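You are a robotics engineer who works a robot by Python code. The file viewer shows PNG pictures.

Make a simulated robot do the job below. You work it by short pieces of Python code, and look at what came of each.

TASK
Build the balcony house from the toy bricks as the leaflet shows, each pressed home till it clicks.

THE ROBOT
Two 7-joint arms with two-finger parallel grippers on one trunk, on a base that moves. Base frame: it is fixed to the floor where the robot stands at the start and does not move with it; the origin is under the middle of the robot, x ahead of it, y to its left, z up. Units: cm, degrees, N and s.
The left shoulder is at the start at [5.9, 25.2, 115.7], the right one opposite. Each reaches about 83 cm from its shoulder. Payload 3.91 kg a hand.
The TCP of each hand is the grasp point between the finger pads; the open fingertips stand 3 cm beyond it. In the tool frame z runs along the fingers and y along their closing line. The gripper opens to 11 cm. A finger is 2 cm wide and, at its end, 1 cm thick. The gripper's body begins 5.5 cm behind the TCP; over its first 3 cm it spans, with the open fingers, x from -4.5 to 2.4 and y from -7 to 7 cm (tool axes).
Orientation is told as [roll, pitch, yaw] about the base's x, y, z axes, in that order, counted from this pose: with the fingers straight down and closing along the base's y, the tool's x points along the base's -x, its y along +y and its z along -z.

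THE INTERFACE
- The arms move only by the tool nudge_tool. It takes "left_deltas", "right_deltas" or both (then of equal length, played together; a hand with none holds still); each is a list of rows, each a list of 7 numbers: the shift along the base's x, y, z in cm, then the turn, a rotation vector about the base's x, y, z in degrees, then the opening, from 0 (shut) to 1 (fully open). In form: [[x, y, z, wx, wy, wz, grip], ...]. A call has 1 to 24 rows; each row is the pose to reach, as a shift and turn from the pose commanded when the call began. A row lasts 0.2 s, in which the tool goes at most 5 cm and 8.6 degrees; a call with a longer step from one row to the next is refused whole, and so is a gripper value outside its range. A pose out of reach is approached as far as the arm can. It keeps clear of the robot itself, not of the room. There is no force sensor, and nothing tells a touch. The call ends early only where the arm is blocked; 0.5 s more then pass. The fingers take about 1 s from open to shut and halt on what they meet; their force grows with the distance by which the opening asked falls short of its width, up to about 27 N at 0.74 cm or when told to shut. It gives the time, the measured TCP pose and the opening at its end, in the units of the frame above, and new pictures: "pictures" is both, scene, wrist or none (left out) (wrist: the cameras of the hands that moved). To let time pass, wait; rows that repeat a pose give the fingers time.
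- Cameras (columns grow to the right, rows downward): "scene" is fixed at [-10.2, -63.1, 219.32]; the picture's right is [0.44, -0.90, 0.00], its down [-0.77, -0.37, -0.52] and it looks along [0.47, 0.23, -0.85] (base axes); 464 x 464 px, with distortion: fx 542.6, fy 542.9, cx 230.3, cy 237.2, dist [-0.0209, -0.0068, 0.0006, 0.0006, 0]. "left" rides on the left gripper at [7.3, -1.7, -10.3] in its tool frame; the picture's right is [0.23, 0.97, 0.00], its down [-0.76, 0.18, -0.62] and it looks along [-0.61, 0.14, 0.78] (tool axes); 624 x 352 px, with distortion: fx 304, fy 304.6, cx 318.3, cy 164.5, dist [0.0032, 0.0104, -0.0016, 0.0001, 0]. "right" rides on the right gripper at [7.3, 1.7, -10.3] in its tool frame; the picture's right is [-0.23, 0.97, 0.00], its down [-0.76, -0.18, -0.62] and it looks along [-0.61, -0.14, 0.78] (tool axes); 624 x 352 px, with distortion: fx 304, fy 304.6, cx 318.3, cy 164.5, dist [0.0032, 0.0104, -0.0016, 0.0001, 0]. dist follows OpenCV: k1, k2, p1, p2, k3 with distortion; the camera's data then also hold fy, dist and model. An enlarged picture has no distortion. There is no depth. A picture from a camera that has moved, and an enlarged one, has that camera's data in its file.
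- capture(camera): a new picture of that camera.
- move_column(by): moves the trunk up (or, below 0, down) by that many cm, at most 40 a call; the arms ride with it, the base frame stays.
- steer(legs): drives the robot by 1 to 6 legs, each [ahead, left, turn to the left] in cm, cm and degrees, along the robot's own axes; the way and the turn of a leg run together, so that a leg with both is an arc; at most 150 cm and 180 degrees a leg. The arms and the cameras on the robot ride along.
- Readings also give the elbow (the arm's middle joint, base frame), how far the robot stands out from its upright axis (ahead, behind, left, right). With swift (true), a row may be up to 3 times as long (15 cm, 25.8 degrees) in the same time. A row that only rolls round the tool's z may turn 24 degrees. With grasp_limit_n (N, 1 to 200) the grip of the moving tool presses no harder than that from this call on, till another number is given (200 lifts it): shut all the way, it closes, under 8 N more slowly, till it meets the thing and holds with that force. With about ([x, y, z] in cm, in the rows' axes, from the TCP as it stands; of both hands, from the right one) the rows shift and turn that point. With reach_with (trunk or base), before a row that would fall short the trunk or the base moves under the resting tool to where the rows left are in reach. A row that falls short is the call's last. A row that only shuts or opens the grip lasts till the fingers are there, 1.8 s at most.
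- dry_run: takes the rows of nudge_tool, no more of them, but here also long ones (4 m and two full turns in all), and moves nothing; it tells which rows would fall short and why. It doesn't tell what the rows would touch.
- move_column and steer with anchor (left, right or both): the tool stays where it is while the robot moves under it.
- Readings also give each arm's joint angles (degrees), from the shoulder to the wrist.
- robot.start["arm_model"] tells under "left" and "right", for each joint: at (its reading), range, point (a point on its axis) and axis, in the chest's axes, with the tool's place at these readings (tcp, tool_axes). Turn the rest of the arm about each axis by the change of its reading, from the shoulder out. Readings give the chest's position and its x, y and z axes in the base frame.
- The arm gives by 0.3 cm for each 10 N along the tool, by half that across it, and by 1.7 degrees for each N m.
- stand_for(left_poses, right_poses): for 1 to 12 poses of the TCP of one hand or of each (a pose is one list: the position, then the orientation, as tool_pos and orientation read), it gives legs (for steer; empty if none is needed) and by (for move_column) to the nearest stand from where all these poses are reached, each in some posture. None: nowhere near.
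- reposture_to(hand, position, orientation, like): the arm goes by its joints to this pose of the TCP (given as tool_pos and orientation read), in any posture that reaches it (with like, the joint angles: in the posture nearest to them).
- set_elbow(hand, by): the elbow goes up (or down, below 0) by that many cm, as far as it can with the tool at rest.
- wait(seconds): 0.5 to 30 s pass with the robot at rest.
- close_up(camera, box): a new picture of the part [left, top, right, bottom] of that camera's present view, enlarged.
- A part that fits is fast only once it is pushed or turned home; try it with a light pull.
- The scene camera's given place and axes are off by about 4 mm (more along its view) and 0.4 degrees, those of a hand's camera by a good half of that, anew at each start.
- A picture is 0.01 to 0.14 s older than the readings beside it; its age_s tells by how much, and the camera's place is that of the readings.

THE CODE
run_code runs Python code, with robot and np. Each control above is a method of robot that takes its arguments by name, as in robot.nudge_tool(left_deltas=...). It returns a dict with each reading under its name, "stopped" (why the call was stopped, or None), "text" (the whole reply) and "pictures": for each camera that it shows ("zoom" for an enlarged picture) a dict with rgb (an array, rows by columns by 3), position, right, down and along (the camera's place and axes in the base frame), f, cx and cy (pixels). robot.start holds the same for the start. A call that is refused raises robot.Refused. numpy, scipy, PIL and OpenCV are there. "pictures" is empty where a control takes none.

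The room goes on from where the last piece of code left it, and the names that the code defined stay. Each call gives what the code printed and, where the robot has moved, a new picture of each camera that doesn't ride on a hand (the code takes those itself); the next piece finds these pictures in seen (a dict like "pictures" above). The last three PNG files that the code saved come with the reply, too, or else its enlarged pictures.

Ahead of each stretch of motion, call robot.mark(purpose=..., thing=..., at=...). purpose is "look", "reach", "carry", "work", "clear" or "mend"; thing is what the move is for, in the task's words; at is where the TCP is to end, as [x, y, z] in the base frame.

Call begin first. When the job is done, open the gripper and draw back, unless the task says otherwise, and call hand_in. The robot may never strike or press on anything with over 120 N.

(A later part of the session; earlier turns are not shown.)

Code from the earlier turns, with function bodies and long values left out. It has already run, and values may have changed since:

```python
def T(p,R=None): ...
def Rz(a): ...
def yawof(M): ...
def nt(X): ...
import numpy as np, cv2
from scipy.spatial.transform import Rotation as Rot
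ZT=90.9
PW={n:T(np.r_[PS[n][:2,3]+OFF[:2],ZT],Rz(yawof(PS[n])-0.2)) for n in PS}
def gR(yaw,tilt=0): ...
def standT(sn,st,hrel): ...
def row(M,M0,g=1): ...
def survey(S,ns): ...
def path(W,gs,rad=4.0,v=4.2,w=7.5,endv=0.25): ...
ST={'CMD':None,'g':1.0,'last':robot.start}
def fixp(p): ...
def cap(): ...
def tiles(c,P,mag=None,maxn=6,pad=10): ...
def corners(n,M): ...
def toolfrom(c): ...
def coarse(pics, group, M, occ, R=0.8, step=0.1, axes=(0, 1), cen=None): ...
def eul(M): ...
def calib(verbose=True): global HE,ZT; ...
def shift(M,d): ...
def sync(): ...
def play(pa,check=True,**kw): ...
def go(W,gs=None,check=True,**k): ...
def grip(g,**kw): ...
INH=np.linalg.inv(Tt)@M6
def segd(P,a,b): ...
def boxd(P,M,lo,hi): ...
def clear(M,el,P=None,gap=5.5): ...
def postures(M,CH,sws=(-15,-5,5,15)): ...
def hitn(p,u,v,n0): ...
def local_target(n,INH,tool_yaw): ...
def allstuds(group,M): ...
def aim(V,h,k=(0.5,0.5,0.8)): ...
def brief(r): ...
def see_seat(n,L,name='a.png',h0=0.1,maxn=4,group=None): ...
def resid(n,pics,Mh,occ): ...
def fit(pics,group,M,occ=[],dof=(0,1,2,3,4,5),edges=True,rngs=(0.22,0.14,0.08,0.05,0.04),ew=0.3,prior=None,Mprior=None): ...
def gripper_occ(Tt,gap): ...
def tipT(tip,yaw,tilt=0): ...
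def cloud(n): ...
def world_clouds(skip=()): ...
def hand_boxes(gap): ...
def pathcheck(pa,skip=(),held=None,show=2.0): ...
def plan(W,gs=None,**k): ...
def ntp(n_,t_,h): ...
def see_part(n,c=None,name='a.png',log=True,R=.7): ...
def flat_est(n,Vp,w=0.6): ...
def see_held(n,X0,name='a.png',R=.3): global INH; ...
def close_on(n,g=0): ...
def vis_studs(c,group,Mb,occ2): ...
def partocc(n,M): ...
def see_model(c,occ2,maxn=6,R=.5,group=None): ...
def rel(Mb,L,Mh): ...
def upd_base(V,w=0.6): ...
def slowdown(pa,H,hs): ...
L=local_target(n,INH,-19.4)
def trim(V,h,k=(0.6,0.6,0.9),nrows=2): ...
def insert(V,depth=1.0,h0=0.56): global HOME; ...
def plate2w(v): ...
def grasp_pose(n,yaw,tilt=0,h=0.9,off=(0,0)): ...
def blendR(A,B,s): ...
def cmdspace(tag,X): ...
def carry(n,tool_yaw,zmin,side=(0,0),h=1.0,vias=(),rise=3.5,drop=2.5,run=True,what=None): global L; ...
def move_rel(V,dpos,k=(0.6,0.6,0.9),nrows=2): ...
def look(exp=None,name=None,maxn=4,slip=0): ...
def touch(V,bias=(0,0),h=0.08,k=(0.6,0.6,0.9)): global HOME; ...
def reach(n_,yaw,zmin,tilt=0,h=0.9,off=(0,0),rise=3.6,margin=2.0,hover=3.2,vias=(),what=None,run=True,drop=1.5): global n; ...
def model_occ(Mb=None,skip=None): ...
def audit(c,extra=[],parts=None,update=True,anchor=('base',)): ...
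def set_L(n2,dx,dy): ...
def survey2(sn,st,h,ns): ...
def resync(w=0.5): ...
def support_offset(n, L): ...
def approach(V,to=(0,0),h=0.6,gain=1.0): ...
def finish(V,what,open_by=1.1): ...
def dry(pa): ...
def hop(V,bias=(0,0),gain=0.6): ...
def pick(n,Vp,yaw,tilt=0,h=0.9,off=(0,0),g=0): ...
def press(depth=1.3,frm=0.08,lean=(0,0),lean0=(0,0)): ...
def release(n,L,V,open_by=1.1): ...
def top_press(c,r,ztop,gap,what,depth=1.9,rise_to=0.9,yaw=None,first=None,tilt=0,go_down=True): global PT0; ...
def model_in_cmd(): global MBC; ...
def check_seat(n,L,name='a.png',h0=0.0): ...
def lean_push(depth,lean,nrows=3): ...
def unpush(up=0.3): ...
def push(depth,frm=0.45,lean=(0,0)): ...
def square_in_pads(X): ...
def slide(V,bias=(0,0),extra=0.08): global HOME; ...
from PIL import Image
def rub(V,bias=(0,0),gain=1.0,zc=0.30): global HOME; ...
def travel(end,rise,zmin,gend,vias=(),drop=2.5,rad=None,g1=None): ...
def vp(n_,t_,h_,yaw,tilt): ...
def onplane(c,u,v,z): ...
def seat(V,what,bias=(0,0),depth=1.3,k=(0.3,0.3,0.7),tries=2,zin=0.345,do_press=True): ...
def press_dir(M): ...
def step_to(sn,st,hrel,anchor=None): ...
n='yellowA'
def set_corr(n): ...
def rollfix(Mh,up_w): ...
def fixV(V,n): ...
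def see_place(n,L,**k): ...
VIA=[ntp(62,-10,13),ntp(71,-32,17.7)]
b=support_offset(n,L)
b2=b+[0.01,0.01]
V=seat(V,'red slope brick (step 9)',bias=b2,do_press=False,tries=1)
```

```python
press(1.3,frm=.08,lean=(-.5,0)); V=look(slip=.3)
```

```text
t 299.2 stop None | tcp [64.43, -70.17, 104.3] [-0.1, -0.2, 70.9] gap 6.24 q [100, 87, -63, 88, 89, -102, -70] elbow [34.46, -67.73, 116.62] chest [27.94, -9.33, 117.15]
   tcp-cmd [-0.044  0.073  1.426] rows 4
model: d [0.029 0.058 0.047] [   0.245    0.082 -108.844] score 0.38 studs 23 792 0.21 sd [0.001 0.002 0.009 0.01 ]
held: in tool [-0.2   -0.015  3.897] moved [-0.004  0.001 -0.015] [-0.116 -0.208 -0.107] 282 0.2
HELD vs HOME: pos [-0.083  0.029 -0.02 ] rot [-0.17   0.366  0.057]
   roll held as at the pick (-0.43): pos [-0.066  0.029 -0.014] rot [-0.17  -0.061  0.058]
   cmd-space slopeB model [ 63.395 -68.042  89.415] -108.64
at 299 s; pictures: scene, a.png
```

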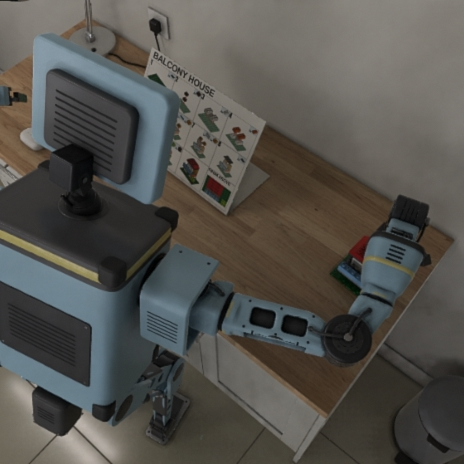

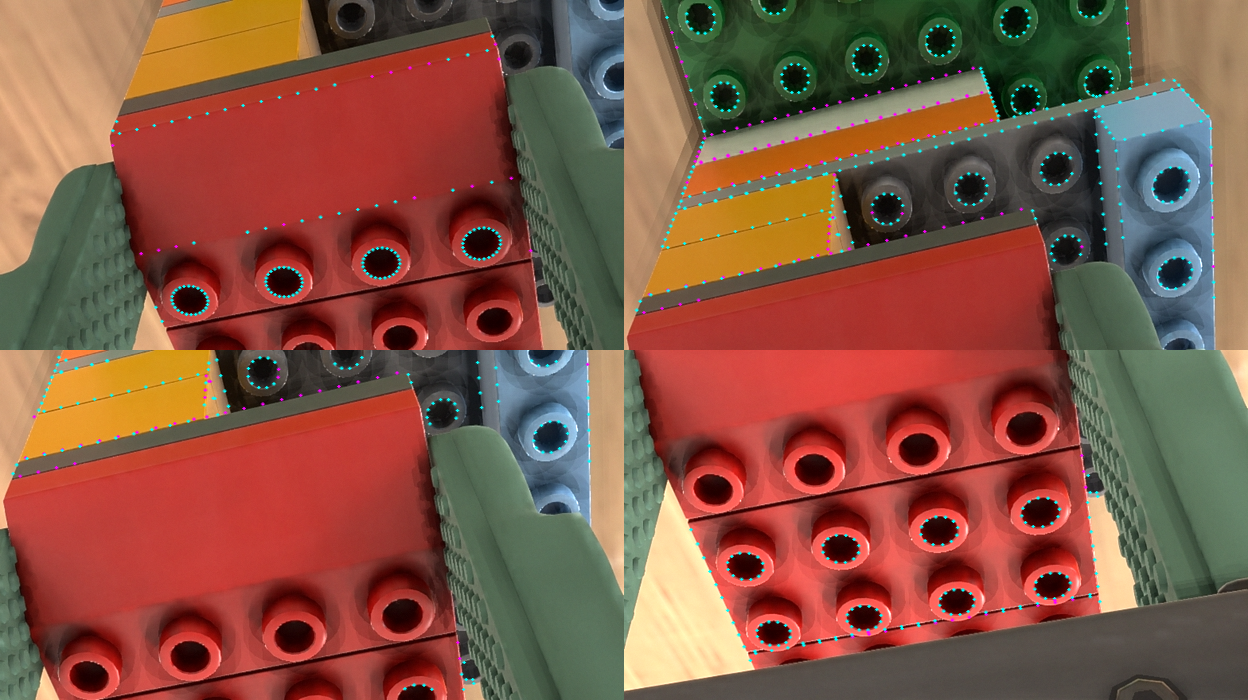

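```python
finish(V,'red slope brick (step 9)')
print(yawof(PW['round']),nt(PW['round'][:3,3]))
pa=reach('round',31.8,zmin=ZT+7,tilt=18,h=.95,hover=3.2,rise=3.6,vias=[ntp(67,-50,16.5)],run=False); Gp,w=grasp_pose('round',31.8,18,.95); print(w); dry(pa+[(Gp,pa[-1][1])])
print(np.array([[*nt(p[0][:3,3])] for p in pa]).round(1))
for tl in (14,18,22,26):
    Gp,w=grasp_pose('round',31.8,tl,.95); X_=np.linalg.inv(Gp)@PW['round']; L_=local_target('round',X_,71.3); Th=PW['base']@L_@np.linalg.inv(X_)
    sv=ST['CMD']; ST['CMD']=shift(Th,[0,0,6]); print(tl,end=' '); pathcheck([(shift(Th,[0,0,z]),.4) for z in (4,2,0)],skip=('round',),show=3.0); ST['CMD']=sv
    dry([(shift(Th,[0,0,12]),.4),(Th,.4)])
print(hand_boxes(4.3))
```

```text
t 300.5 stop None | tcp [64.56, -70.29, 104.1] [-0.1, -0.2, 70.9] gap 7.45 q [99, 87, -63, 89, 89, -102, -70] elbow [34.35, -67.89, 116.64] chest [28.0, -9.48, 117.06]
   tcp-cmd [ 0.117 -0.057 -0.009] rows 5
model: d [ 0.119 -0.092  0.11 ] [   0.151    0.081 -108.86 ] score 0.39 studs 25 837 0.21 sd [0.001 0.001 0.007 0.008]
SEAT slopeB pos [-0.101  0.031 -0.019] rot [-0.037  0.852 -0.051] 315 0.12 | tips vs stud tops -1.81
31.562576158596638 [ 57.19  -46.988  90.863]
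clearances: tip-slopeB 0.50@0, tip-table 0.63@11, tip-red 0.91@0, tip-round 1.00@11, tip-dark 1.08@0, finger-slopeB 1.17@0, finger-round 1.41@11, finger-red 1.46@0 | rows 12
3.2
   dry: every row is in reach
[[ 79.5 -52.6 105.5]
 [ 78.5 -52.4 107.6]
 [ 74.7 -51.6 107.6]
 [ 70.9 -50.8 107.3]
 [ 67.2 -50.  106.4]
 [ 63.7 -49.3 104.7]
 [ 60.5 -48.6 102.5]
 [ 57.9 -48.  100.6]
 [ 56.6 -47.7  99. ]
 [ 56.5 -47.7  98. ]]
14 clearances: tip-base 0.29@2, body-slopeB 1.15@2, tip-table 1.40@2, body-dark 1.50@2, body-yellowA 1.93@2, tip-whiteB 2.16@2, tip-orangeA 2.17@1, tip-greyA 2.23@1, finger-base 2.25@2, tip-blue 2.30@0, finger-orangeA 2.47@2, finger-dark 2.52@0, finger-greyA 2.52@2, finger-blue 2.59@1, tip-dark 2.66@0, finger-yellowA 2.68@0, finger-yellowD 2.68@1, finger-slopeB 2.68@0, tip-yellowD 2.71@0, tip-yellowA 2.72@0, finger-whiteB 2.79@2, tip-slopeB 2.88@0 | rows 3
   dry: every row is in reach
18 clearances: tip-base 0.24@2, tip-table 1.33@2, body-slopeB 1.79@2, body-dark 2.11@2, finger-base 2.16@2, tip-whiteB 2.18@2, tip-orangeA 2.19@1, tip-greyA 2.24@1, tip-blue 2.32@0, body-yellowA 2.49@2, finger-orangeA 2.63@2, finger-dark 2.68@0, finger-greyA 2.68@2, tip-yellowD 2.73@0, tip-yellowA 2.74@0, finger-blue 2.75@1, tip-dark 2.76@0, finger-yellowA 2.83@0, finger-slopeB 2.83@0, finger-yellowD 2.83@1, finger-whiteB 2.95@2 | rows 3
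   dry: every row is in reach
22 clearances: tip-base 0.18@2, tip-table 1.26@2, finger-base 2.06@2, tip-whiteB 2.20@2, tip-orangeA 2.22@1, tip-greyA 2.26@1, tip-blue 2.34@0, body-slopeB 2.44@2, body-dark 2.69@2, tip-yellowD 2.75@0, tip-yellowA 2.75@0, finger-orangeA 2.80@2, tip-dark 2.84@0, finger-greyA 2.84@2, finger-dark 2.84@0, finger-blue 2.91@1, finger-slopeB 2.98@0, finger-yellowA 2.98@0, finger-yellowD 2.99@1 | rows 3
   dry: every row is in reach
26 clearances: tip-base 0.12@2, tip-table 1.20@2, finger-base 1.96@2, tip-whiteB 2.23@2, tip-orangeA 2.25@2, tip-greyA 2.29@1, tip-blue 2.37@0, tip-yellowD 2.77@0, tip-yellowA 2.78@0, tip-dark 2.90@0, finger-table 2.95@2, finger-orangeA 2.97@2 | rows 3
   dry: every row is in reach
{'tip': [([-1.05, 2.15, 1], [1.05, 3.2, 3.15]), ([-1.05, -3.2, 1], [1.05, -2.15, 3.15])], 'finger': [([-1.25, 2.15, -6], [1.25, 3.8499999999999996, 1.1]), ([-1.25, -3.8499999999999996, -6], [1.25, -2.15, 1.1])], 'body': [([-4.5, -6.2, -9], [2.5, 6.2, -5.3]), ([-5, -6, -15], [5, 6, -9])], 'cam': [([2, -0.8, -14], [10, 4.2, -8.2])]}
at 301 s; pictures: scene, a.png
```

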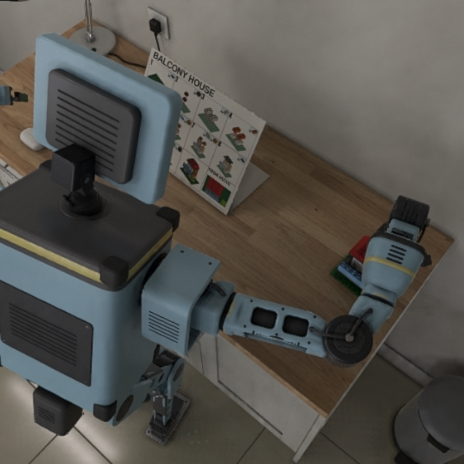

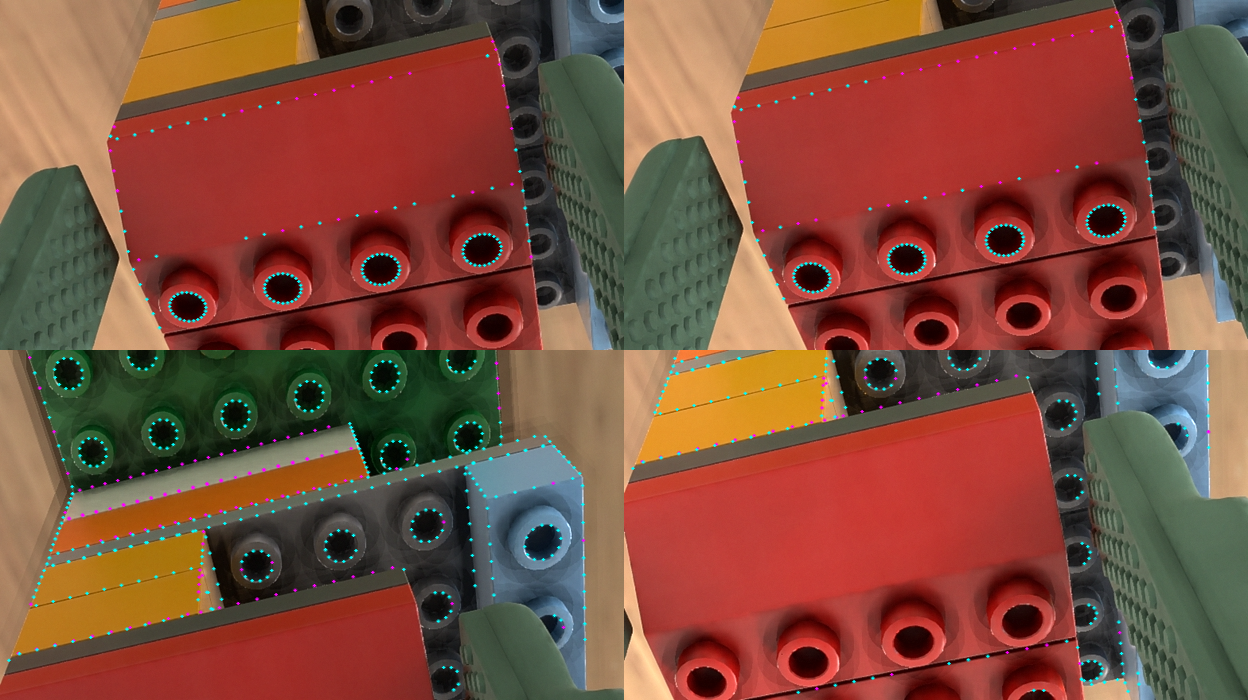

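```python
set_L('slopeB',-.066,.03)
Vp=reach('round',31.8,zmin=ZT+7,tilt=18,h=1.02,hover=3.2,rise=3.6,vias=[ntp(67,-50,16.5)],what='round brown brick (step 10)')
c=Vp['c']; Image.fromarray(c['rgb']).resize((1248,704)).save('b.png')
```

```text
clearances: tip-slopeB 0.50@0, tip-table 0.70@11, tip-red 0.91@0, tip-round 1.00@11, tip-dark 1.08@0, finger-slopeB 1.17@0, finger-round 1.43@11, finger-red 1.46@0 | rows 12
t 302.9 stop None | tcp [43.31, -59.74, 98.16] [0.1, -18.2, 31.7] gap 5.18 q [107, 137, -88, 137, 102, -69, -35] elbow [7.72, -59.48, 119.03] chest [28.0, -9.57, 116.97]
   tcp-cmd [0.015 0.197 0.081] rows 10
round score 0.36 d [ 0.049 -0.059  0.094] rp [-0.109  0.194] dyaw -0.31 96 0.16 | in tool [ 1.332 -0.306  7.258]
at 303 s; pictures: scene, a.png, b.png
```

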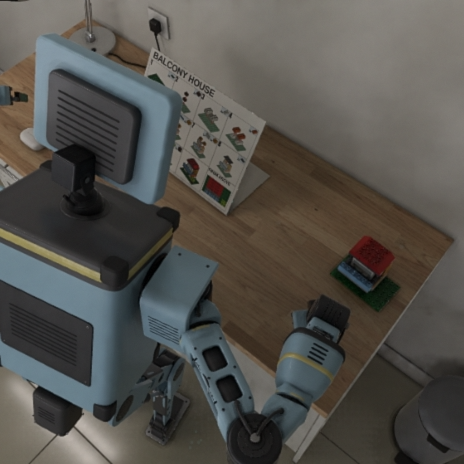

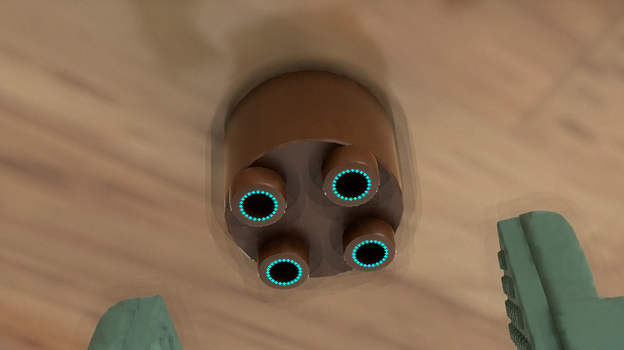

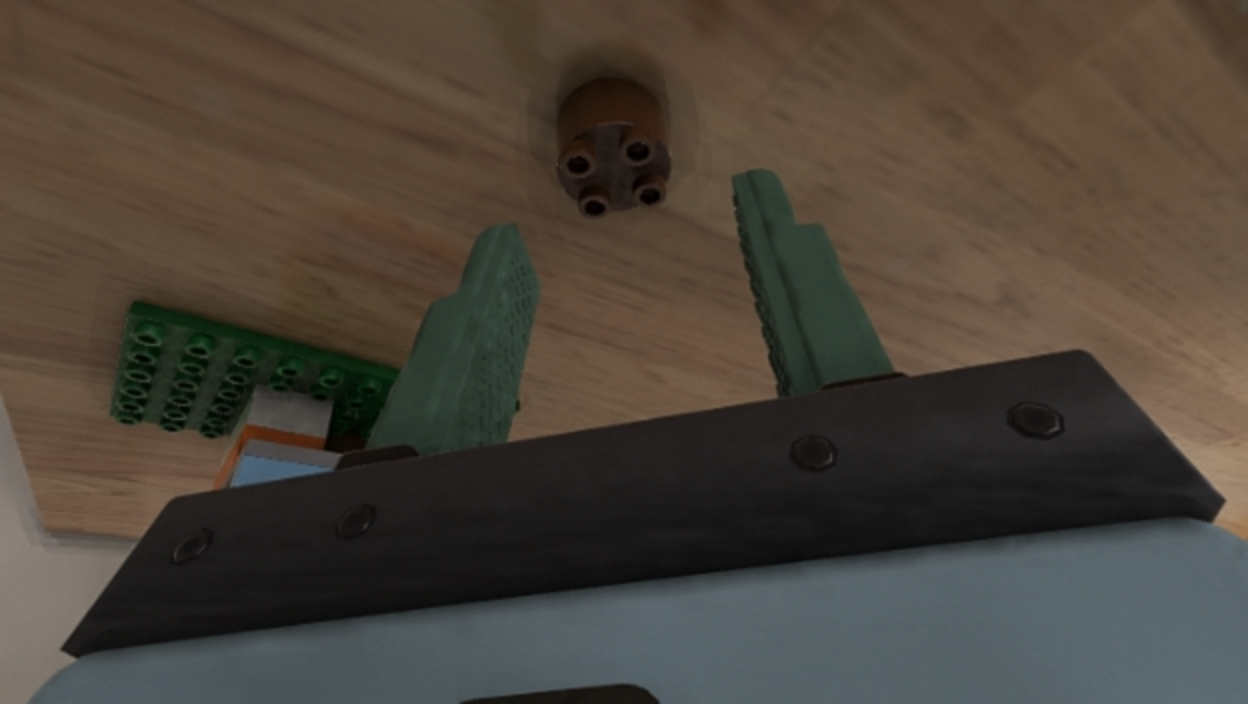

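```python
pick('round',Vp,31.8,tilt=18,h=1.02)
L_=local_target('round',INH,71.3); Th=PW['base']@L_@np.linalg.inv(INH)
VIA=[shift(Th,plate2w([1.2,-9,3.6]))]
pa=carry('round',71.3,zmin=ZT+6,vias=VIA,h=1.1,run=False,drop=2.0,rise=3.0); dry(pa)
print(np.array([[*nt(p[0][:3,3])] for p in pa]).round(1))
```

```text
clearances: tip-table 0.63@3, tip-round 0.99@2 | rows 4
t 304.0 stop None | tcp [43.28, -59.88, 94.83] [0.0, -18.1, 31.5] gap 5.18 q [107, 136, -94, 136, 97, -64, -35] elbow [8.05, -59.7, 118.64] chest [28.18, -9.49, 116.91]
   tcp-cmd [-0.044  0.085  0.02 ] rows 4
round score 0.38 d [0.109 0.099 0.052] rp [-0.079 -0.241] dyaw 0.06 192 0.27 | in tool [ 0.174 -0.115  4.158]
   expected in tool [0.315 0.    4.12 ]
t 304.8 stop None | tcp [43.28, -59.87, 94.82] [0.0, -18.1, 31.5] gap 3.02 q [107, 136, -94, 136, 97, -64, -35] elbow [8.05, -59.7, 118.64] chest [28.17, -9.48, 116.91]
   tcp-cmd [-0.044  0.095  0.01 ] rows 1
held round score 0.36 in tool [ 0.138 -0.006  4.171] rp world [ 0.09  -0.297] vs before [-0.036 -0.006  0.013] [-0.198 -0.07  -0.049] 96 0.33
clearances: held-table 0.63@0, held-base 0.67@10, tip-table 1.33@0, tip-base 1.37@10 | rows 11
   dry: every row is in reach
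[[ 56.5 -47.7  96.2]
 [ 57.1 -48.4  97.8]
 [ 58.7 -50.4  98.2]
 [ 60.3 -52.4  98.4]
 [ 62.  -54.3  98.7]
 [ 63.6 -55.8  98.8]
 [ 65.3 -57.   99. ]
 [ 69.1 -58.1  99. ]
 [ 72.5 -58.   98.8]
 [ 74.2 -57.9  97.7]
 [ 74.2 -57.9  96.7]]
at 305 s; pictures: scene, a.png
```

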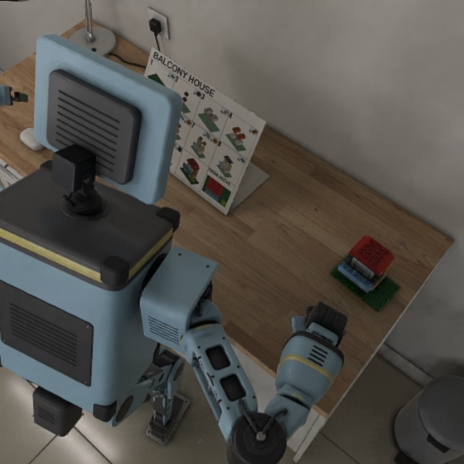

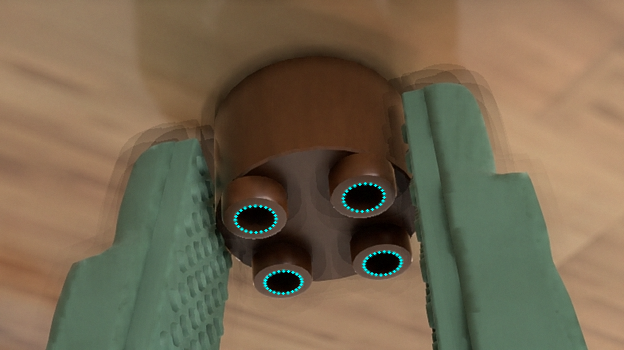

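```python
V=carry('round',71.3,zmin=ZT+6,vias=VIA,h=1.1,drop=2.0,rise=3.0,what='round brown brick (step 10)')
b=np.zeros(2); c=V['c']; Image.fromarray(c['rgb']).resize((1248,704)).save('b.png')
```

```text
clearances: held-table 0.63@0, held-base 0.67@10, tip-table 1.33@0, tip-base 1.37@10 | rows 11
t 307.4 stop None | tcp [57.82, -73.98, 96.59] [-0.2, -17.7, 71.2] gap 3.02 q [105, 100, -86, 84, 110, -85, -89] elbow [27.11, -67.96, 117.11] chest [28.07, -9.54, 117.11]
   tcp-cmd [-0.187  0.172 -0.094] rows 11
model: d [ 0.018  0.087 -0.202] [  -0.047   -0.056 -108.88 ] score 0.32 studs 18 782 0.2 sd [0.001 0.001 0.009 0.008]
held: in tool [0.184 0.    4.138] moved [ 0.046  0.006 -0.034] [ 0.018  0.359 -0.034] 96 0.26
HELD vs HOME: pos [ 0.011 -0.282  1.233] rot [ 0.042 -0.533 -0.004]
   cmd-space round model [ 63.734 -68.177  90.833] -108.83
at 307 s; pictures: scene, a.png, b.png
```

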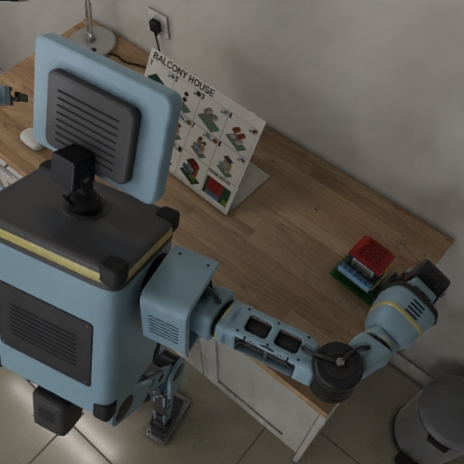

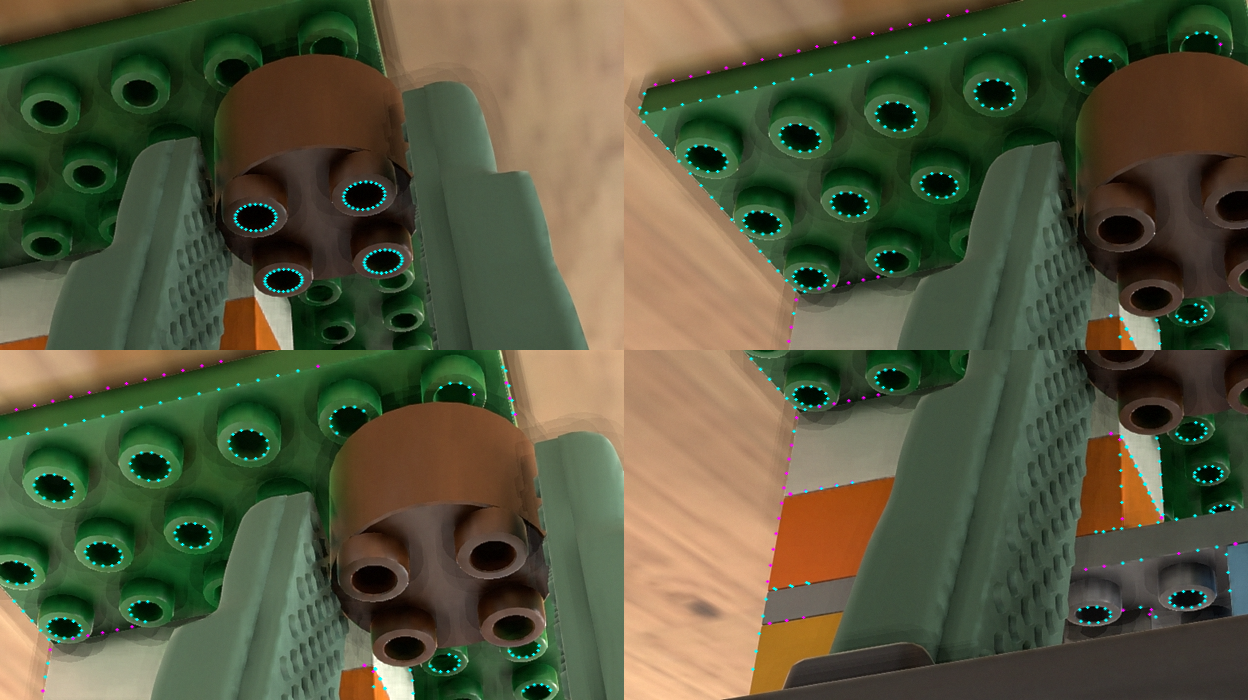

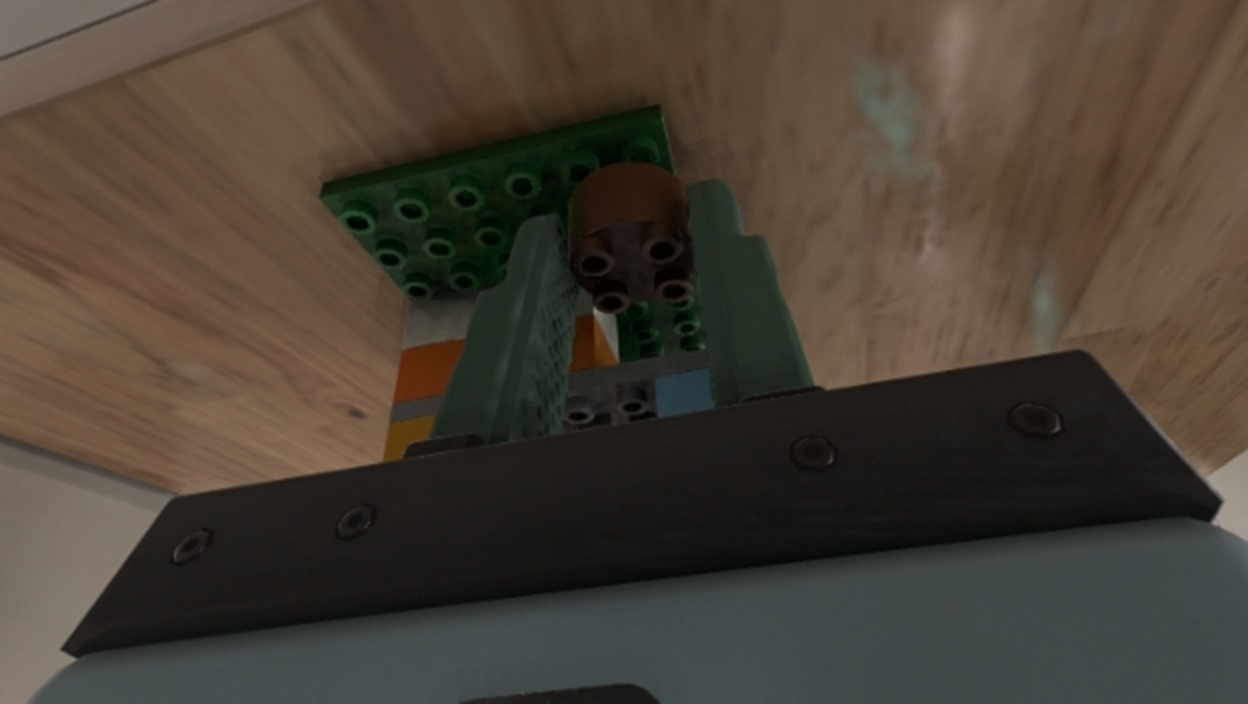

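```python
V=approach(V,b+[0,-0.1],h=.68,gain=1.0)
```

```text
t 308.3 stop None | tcp [58.12, -74.08, 96.09] [-0.2, -17.7, 71.2] gap 3.02 q [105, 99, -86, 83, 110, -84, -89] elbow [27.57, -67.98, 116.82] chest [28.08, -9.53, 117.11]
   tcp-cmd [-0.057  0.139 -0.035] rows 2
model: d [-0.059 -0.078  0.007] [  -0.094   -0.119 -108.758] score 0.39 studs 14 806 0.19 sd [0.001 0.001 0.009 0.008]
held: in tool [0.196 0.007 4.12 ] moved [ 0.013  0.007 -0.017] [-0.036  0.053  0.016] 96 0.31
HELD vs HOME: pos [0.076 0.07  0.585] rot [ 0.078 -0.594 -0.12 ]
   cmd-space round model [ 63.573 -68.051  90.965] -108.71
   >>> move error [ 0.076  0.17  -0.095]
at 308 s; pictures: scene, a.png
```

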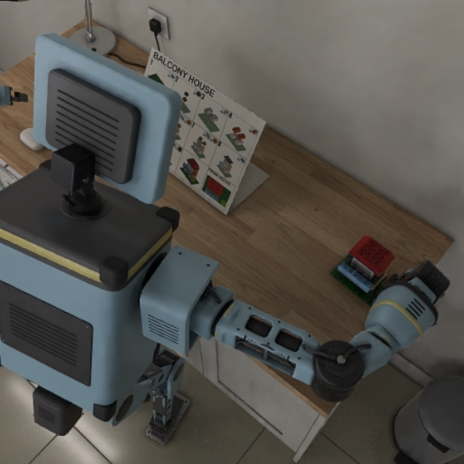

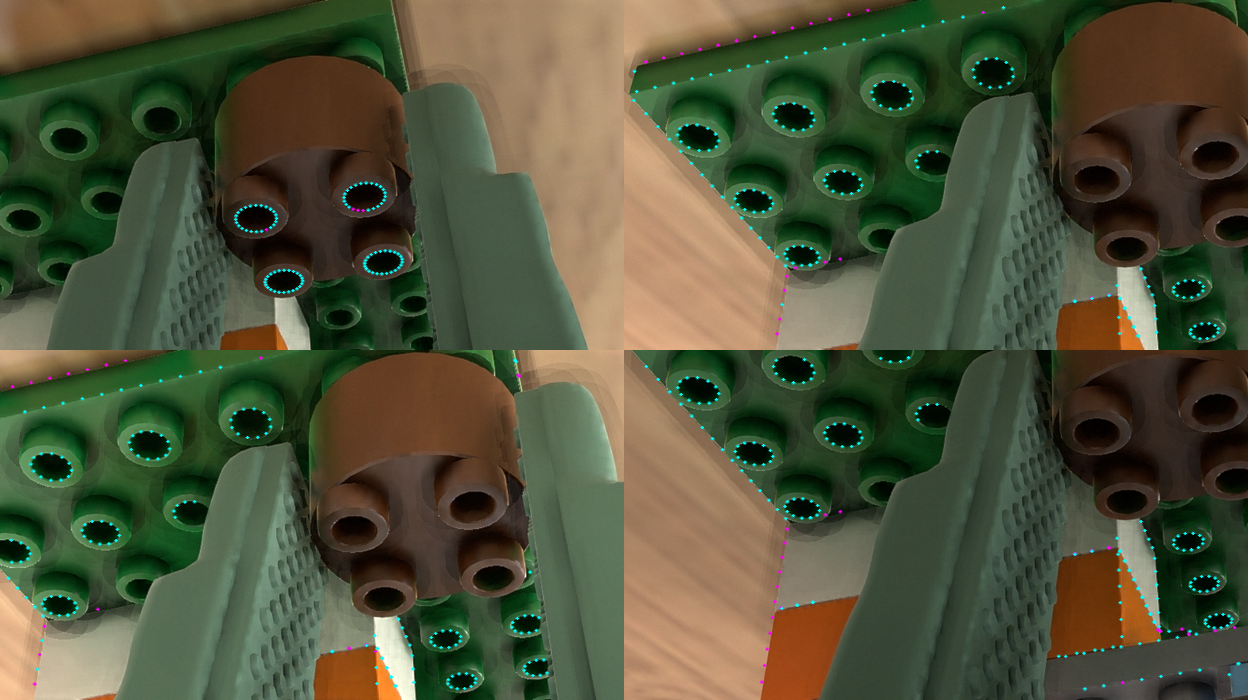

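```python
b2=np.array([0.02,0.0])
V=seat(V,'round brown brick (step 10)',bias=b2,do_press=False,tries=1,k=(.3,.4,.7))
```

```text
t 309.2 stop None | tcp [58.05, -74.15, 95.81] [-0.1, -18.4, 71.4] gap 3.02 q [104, 99, -86, 82, 111, -84, -90] elbow [27.76, -68.39, 116.7] chest [28.06, -9.5, 117.11]
   tcp-cmd [-0.075  0.007  0.194] rows 3
model: d [ 0.084 -0.088  0.074] [  -0.14    -0.092 -108.574] score 0.39 studs 13 798 0.19 sd [0.001 0.001 0.009 0.009]
held: in tool [0.198 0.01  4.12 ] moved [ 0.001  0.003 -0.   ] [-0.035  0.066  0.062] 96 0.31
HELD vs HOME: pos [-0.024 -0.006  0.315] rot [ 0.011  0.189 -0.303]
   cmd-space round model [ 63.538 -68.089  90.655] -108.49
   >>> move error [-0.044 -0.006  0.235]
at 309 s; pictures: scene, a.png
```

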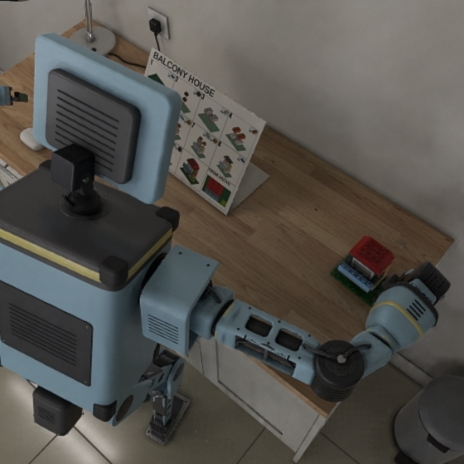

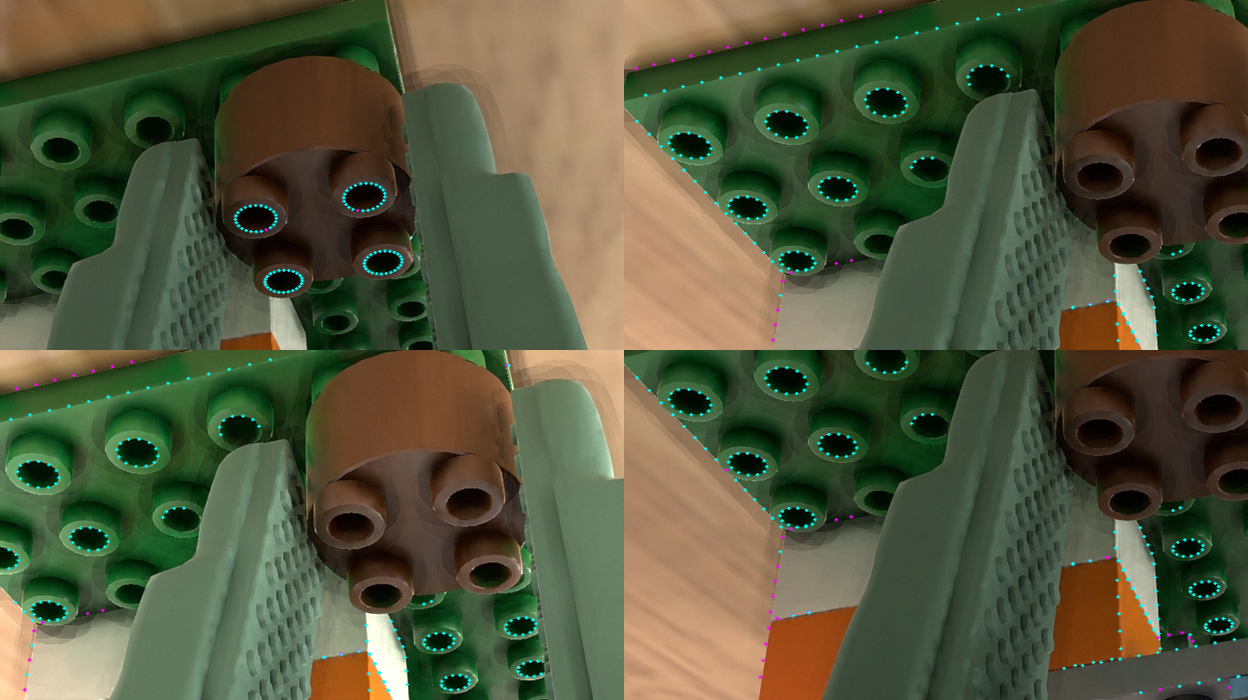

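```python
press(1.05,frm=.08); V=look(slip=.3)
```

```text
t 310.1 stop None | tcp [58.18, -74.2, 95.46] [-0.4, -18.5, 71.3] gap 3.02 q [104, 99, -87, 82, 111, -83, -91] elbow [27.94, -68.13, 116.78] chest [28.0, -9.31, 117.13]
   tcp-cmd [ 0.017 -0.151  0.974] rows 4
model: d [-0.028 -0.067 -0.05 ] [  -0.048   -0.136 -108.53 ] score 0.39 studs 14 843 0.21 sd [0.001 0.001 0.01  0.011]
held: in tool [0.202 0.011 4.116] moved [ 0.004  0.001 -0.004] [-0.178  0.428 -0.019] 96 0.33
HELD vs HOME: pos [-0.029 -0.007 -0.025] rot [-0.04  -0.098 -0.271]
   cmd-space round model [ 63.567 -67.988  89.845] -108.45
at 310 s; pictures: scene, a.png
```

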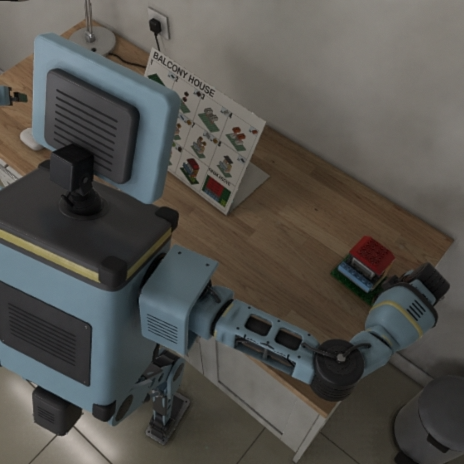

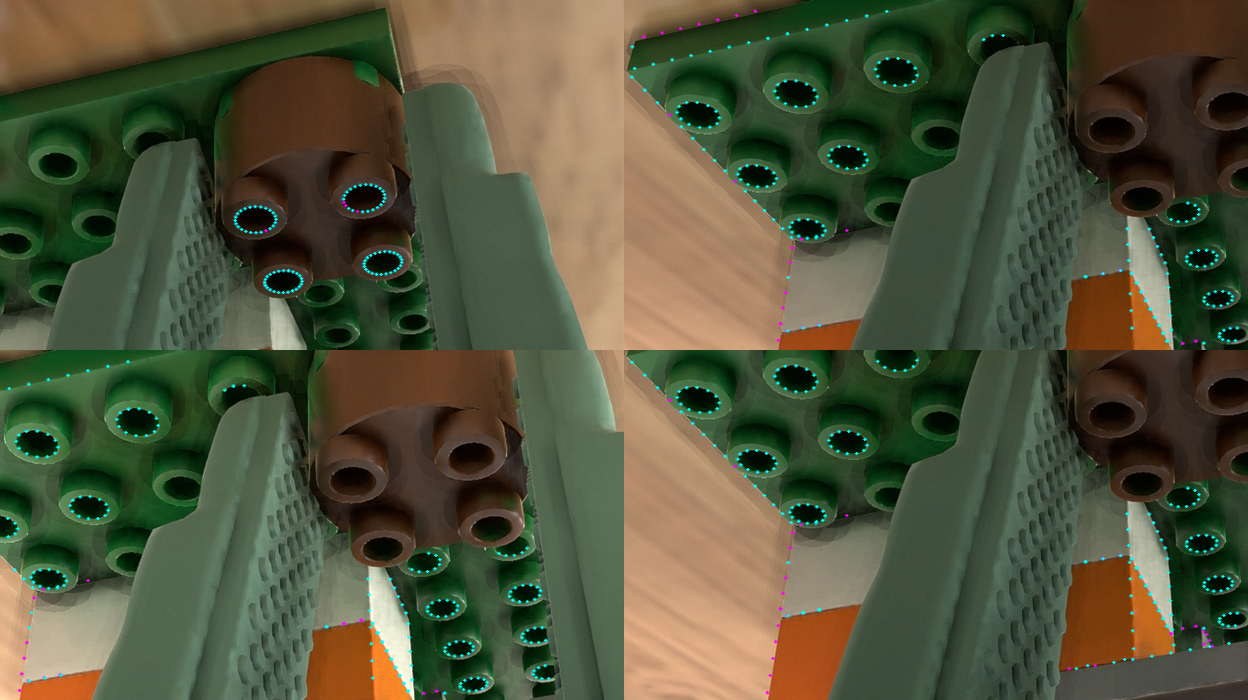

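```python
finish(V,'round brown brick (step 10)')
print(yawof(PW['lime']),nt(PW['lime'][:3,3]))
def pose6(M):
    R=M[:3,:3]@np.diag([-1,1,-1]); return [*map(float,M[:3,3]),*map(float,Rot.from_matrix(R).as_euler('xyz',degrees=True))]
print(pose6(ST['CMD']),ST['last']['right_orientation'])
for yw,tl in ((76,18),(76,25),(76,30)):
    Gp,w=grasp_pose('lime',yw,tl,1.0); X_=np.linalg.inv(Gp)@PW['lime']; L_=local_target('lime',X_,71.3); Th=PW['base']@L_@np.linalg.inv(X_)
    print(yw,tl,[ (np.round(p[0],0) if False else '') for p in []],end=' ')
    print('   ',robot.dry_run(right_deltas=[row(M,ST['CMD'],.45) for M in (vp(66,-30,12,72,tl),vp(64,0,12,74,tl),vp(56,20,11,76,tl),shift(Gp,[0,0,4]),Gp)])['text'][:500])
    print(robot.stand_for(right_poses=[pose6(shift(Gp,[0,0,4])),pose6(Gp),pose6(Th),pose6(shift(Th,[0,0,4]))])['text'][:300])
```

```text
t 311.2 stop None | tcp [58.36, -74.21, 95.56] [0.0, -18.2, 71.2] gap 4.23 q [104, 98, -86, 81, 111, -84, -90] elbow [28.13, -68.5, 116.96] chest [28.05, -9.56, 117.2]
   tcp-cmd [ 0.233 -0.058  0.076] rows 4
model: d [ 0.051 -0.096  0.106] [  -0.105   -0.04  -108.308] score 0.38 studs 15 980 0.23 sd [0.001 0.001 0.01  0.01 ]
SEAT round pos [-0.019 -0.002 -0.018] rot [-0.126 -0.221 -0.386] 96 0.26 | tips vs stud tops -1.29
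-14.219686840309574 [47.899 38.782 90.863]
[58.12704715214369, -74.15163999353862, 95.4838953922321, -0.1272162344885517, -18.20104408176208, 71.26749131311269] [0.0, -18.2, 71.2]
76 18 []     right hand would fall short: row 4, 5 (row 4: the arm would meet the robot's body; short by 12.1 cm and 0.0 degrees; no clear posture reaches the last pose from here; it does with the base 0.0 cm ahead and 20.0 to the left; with reach_with the robot looks for a place from which the rows are in reach)
legs: [[-7.5, 0.0, 0.0], [0.0, 0.0, 30.0]]
by: 0.0
76 25 []     right hand would fall short: row 4, 5 (row 4: the arm would meet the robot's body; short by 9.6 cm and 0.0 degrees; no clear posture reaches the last pose from here; it does with the base 0.0 cm ahead and 10.0 to the left; with reach_with the robot looks for a place from which the rows are in reach)
legs: [[-7.5, -15.0, 0.0], [0.0, 0.0, 60.0]]
by: 0.0
76 30 []     right hand would fall short: row 4, 5 (row 4: the arm would meet the robot's body; short by 8.0 cm and 0.0 degrees; no clear posture reaches the last pose from here; it does with the base 0.0 cm ahead and 10.0 to the left; it does with the tool turned by [29.0, -7.0, 0.0] degrees about the base axes; with reach_with the robot looks for a place from which the rows are in reach)
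legs: [[-7.5, -7.5, 0.0], [0.0, 0.0, 30.0]]
by: 0.0
at 311 s; pictures: scene, a.png
```

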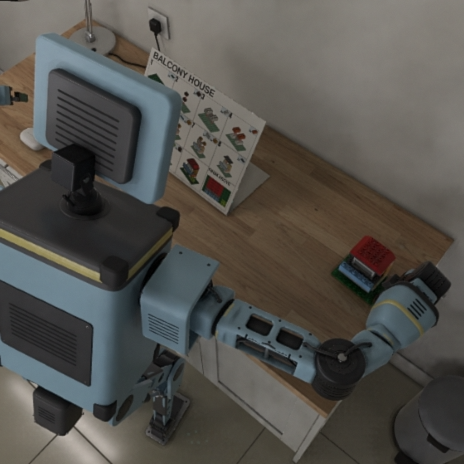

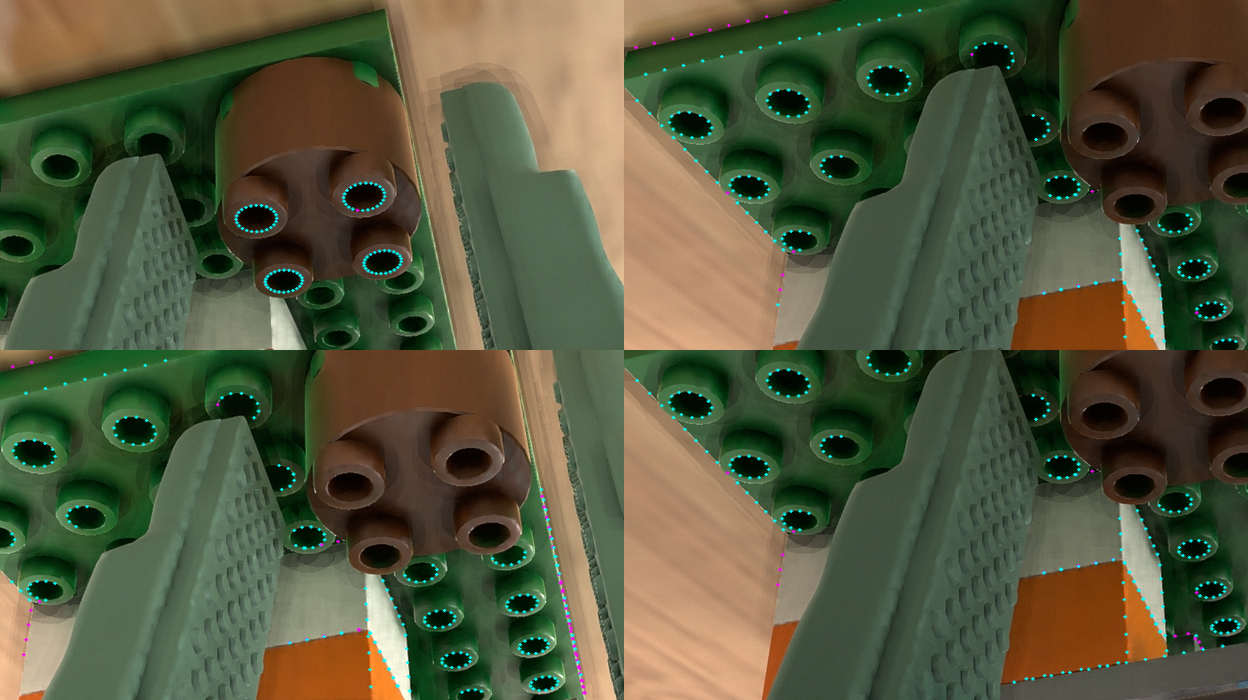

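```python
x,y,h=ST['last']['robot x, y, heading']; S0=T([x,y,0],Rz(h)); print(nt(S0[:3,3]))
def test_stand(sn,st,hrel,tl=18):
    S=standT(sn,st,hrel); A=S0@np.linalg.inv(S)
    Gp,w=grasp_pose('lime',76,tl,1.0); X_=np.linalg.inv(Gp)@PW['lime']; L_=local_target('lime',X_,71.3); Th=PW['base']@L_@np.linalg.inv(X_)
    out=[]
    for seq in ((vp(66,-25,14,72,5),vp(64,0,12,74,8),vp(57,20,11,76,14),shift(Gp,[0,0,4]),Gp),(shift(Th,[0,0,5]),shift(Th,plate2w([1,0,1])),shift(Th,[0,0,-1.2]))):
        t=robot.dry_run(right_deltas=[row(A@M,ST['CMD'],.45) for M in seq])['text']
        out.append('ok' if 'every row' in t else t[t.find('(row'):][:85])
    print((sn,st,hrel,tl),'centre',nt(S[:3,3])[:2].round(1),out)
for st_ in ((35.2,-11,14),(35,-15,14),(35,-18,14),(36,-20,22),(36,-22,22),(36,-20,28),(36,-22,28),(37,-22,34),(36,-24,34)):
    test_stand(*st_)
```

```text
[25.387 -3.276  0.   ]
(35.2, -11, 14, 18) centre [23.4 12. ] ['ok', '(row 1: the arm is stretched; short by 1.3 cm and 0.0 degrees; no clear posture reach']
(35, -15, 14, 18) centre [23.2  8. ] ["(row 4: the arm would meet the robot's body; short by 0.5 cm and 0.0 degrees; another", 'ok']
(35, -18, 14, 18) centre [23.2  5. ] ["(row 4: the arm would meet the robot's body; short by 3.4 cm and 1.0 degrees; no clea", 'ok']
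(36, -20, 22, 18) centre [21.1  1.2] ["(row 4: the arm would meet the robot's body; short by 0.9 cm and 0.0 degrees; no clea", 'ok']
(36, -22, 22, 18) centre [21.1 -0.8] ["(row 4: the arm would meet the robot's body; short by 3.0 cm and 1.0 degrees; no clea", 'ok']
(36, -20, 28, 18) centre [19.  -0.5] ['ok', 'ok']
(36, -22, 28, 18) centre [19.  -2.5] ['ok', 'ok']
(37, -22, 34, 18) centre [18.  -4.4] ['ok', 'ok']
(36, -24, 34, 18) centre [17.  -6.4] ['ok', 'ok']
at 311 s; pictures: scene
```

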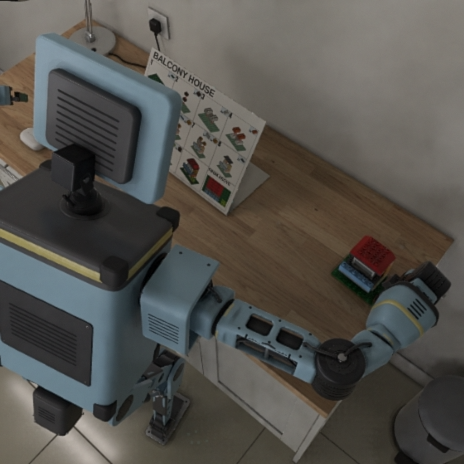

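```python
for st_ in ((35,-16,26),(35,-18,26),(35,-20,26),(35,-15,26),(35,-21,26)):
    test_stand(*st_)
C=ST['CMD']; a=shift(C,plate2w([0.6,0,3.4])); m1=T(shift(C,plate2w([0.6,-10,7]))[:3,3],gR(72,14)); m2=vp(62,-42,13,73,10)
pa=plan([a,m1,m2],[ST['g'],.44,.47],rad=[1.5,6],v=4.4,w=8.2); m=pathcheck(pa,show=2.5); dry(pa)
print(np.array([[*nt(p[0][:3,3])] for p in pa]).round(1))
```

```text
(35, -16, 26, 18) centre [18.7  4.1] ['ok', 'ok']
(35, -18, 26, 18) centre [18.7  2.1] ['ok', 'ok']
(35, -20, 26, 18) centre [18.7  0.1] ['ok', 'ok']
(35, -15, 26, 18) centre [18.7  5.1] ['ok', 'ok']
(35, -21, 26, 18) centre [18.7 -0.9] ['ok', 'ok']
clearances: tip-round 0.47@0, tip-base 0.93@0, finger-round 1.44@0, tip-table 2.02@0, tip-whiteB 2.27@0, body-slopeB 2.27@0, tip-orangeA 2.29@0 | rows 9
   dry: every row is in reach
[[ 74.3 -58.1  96.9]
 [ 73.1 -58.4  99.3]
 [ 69.2 -58.1 100.7]
 [ 65.6 -56.6 102.1]
 [ 63.7 -53.  102.9]
 [ 63.  -48.8 103.3]
 [ 62.5 -45.3 103.6]
 [ 62.2 -43.  103.8]
 [ 62.  -42.  103.9]]
at 311 s; pictures: scene
```

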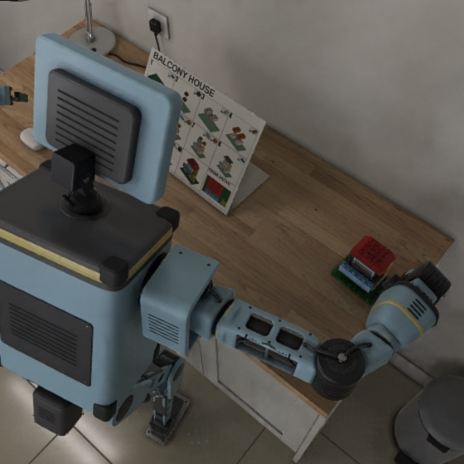

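```python
Gp,w=grasp_pose('lime',76,18,1.0)
robot.mark(purpose='clear',thing='round brown brick (step 10)',at=m2[:3,3].tolist()); play(pa)
robot.mark(purpose='reach',thing='lime 2x2 brick (step 10)',at=Gp[:3,3].tolist())
r=step_to(35,-18.5,26); print(nt(ST['CMD'][:3,3]), nt(np.array(r['left_tool_pos'])))
pa=reach('lime',76,zmin=ZT+7,tilt=18,h=1.0,hover=3.2,rise=0.01,vias=[vp(63,-3,12,78,8),vp(56,20,11,77,14)],run=False); dry(pa+[(Gp,pa[-1][1])])
print(np.array([[*nt(p[0][:3,3])] for p in pa]).round(1))
```

```text
t 313.5 stop None | tcp [49.99, -55.71, 103.83] [-0.3, -10.1, 72.8] gap 5.08 q [111, 113, -76, 133, 107, -92, -52] elbow [19.46, -66.76, 117.84] chest [28.07, -9.49, 117.22]
   tcp-cmd [-0.008  0.042 -0.033] rows 9
leg [-5.344602911644311, 6.3342410152372945, 11.900000000000006]
t 315.2 stop None | tcp [53.18, -43.69, 103.65] [-0.1, -10.1, 84.8] gap 5.08 q [111, 113, -76, 132, 107, -92, -52] elbow [25.38, -60.21, 117.52] chest [22.04, -3.09, 117.24]
[18.55, -3.69, 11.8] shoulder [ 34.745 -19.56  116.418]
[ 62.148 -29.514 103.712] [ 30.052  59.652 114.78 ]
clearances: tip-table 0.68@20, tip-lime 1.00@20, finger-lime 1.21@20 | rows 21
   dry: every row is in reach
[[ 62.2 -28.  103.7]
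 [ 62.3 -25.1 103.6]
 [ 62.4 -20.9 103.4]
 [ 62.6 -16.6 103.3]
 [ 62.7 -12.3 103.2]
 [ 62.6  -8.1 103. ]
 [ 62.3  -3.8 102.9]
 [ 61.6   0.4 102.7]
 [ 60.7   4.6 102.5]
 [ 59.5   8.7 102.4]
 [ 58.2  12.7 102.2]
 [ 56.8  16.8 101.9]
 [ 55.4  20.8 101.6]
 [ 53.8  24.7 101.2]
 [ 52.1  28.6 100.7]
 [ 50.3  32.5 100.2]
 [ 48.8  35.8  99.8]
 [ 47.9  37.7  99.1]
 [ 47.9  37.8  98.1]]
at 315 s; pictures: scene
```

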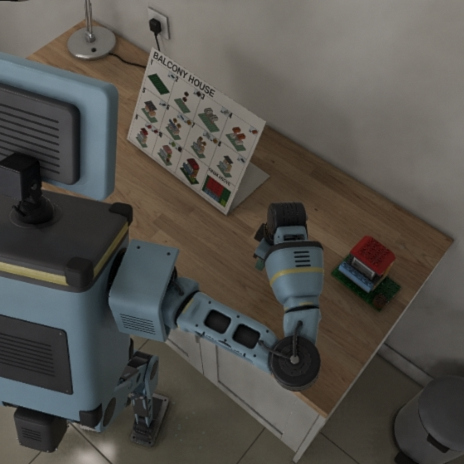

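```python
cs=seen['scene']; print('white thing',nt(onplane(cs,32,138,ZT+1.5)))
assert np.linalg.norm(nt(onplane(cs,32,138,ZT+1.5))[:2]-nt(PW['lime'][:3,3])[:2])>13
Vp=reach('lime',76,zmin=ZT+7,tilt=18,h=1.0,hover=3.2,rise=0.01,vias=[vp(63,-3,12,78,8),vp(56,20,11,77,14)],what='lime 2x2 brick (step 10)')
c=Vp['c']; Image.fromarray(c['rgb']).resize((1248,704)).save('b.png')
```

```text
white thing [53.085 55.738 92.363]
clearances: tip-table 0.68@20, tip-lime 1.00@20, finger-lime 1.21@20 | rows 21
t 319.4 stop None | tcp [55.73, 25.04, 98.1] [-0.3, -18.1, 76.0] gap 5.08 q [109, -12, -85, 79, 76, -79, 27] elbow [58.19, -10.83, 113.66] chest [22.02, -3.07, 117.21]
   tcp-cmd [ 0.111 -0.059  0.041] rows 19
lime score 0.36 d [-0.009 -0.089 -0.036] rp [-0.123  0.013] dyaw -0.21 172 0.25 | in tool [1.412 0.084 7.244]
at 319 s; pictures: scene, a.png, b.png
```

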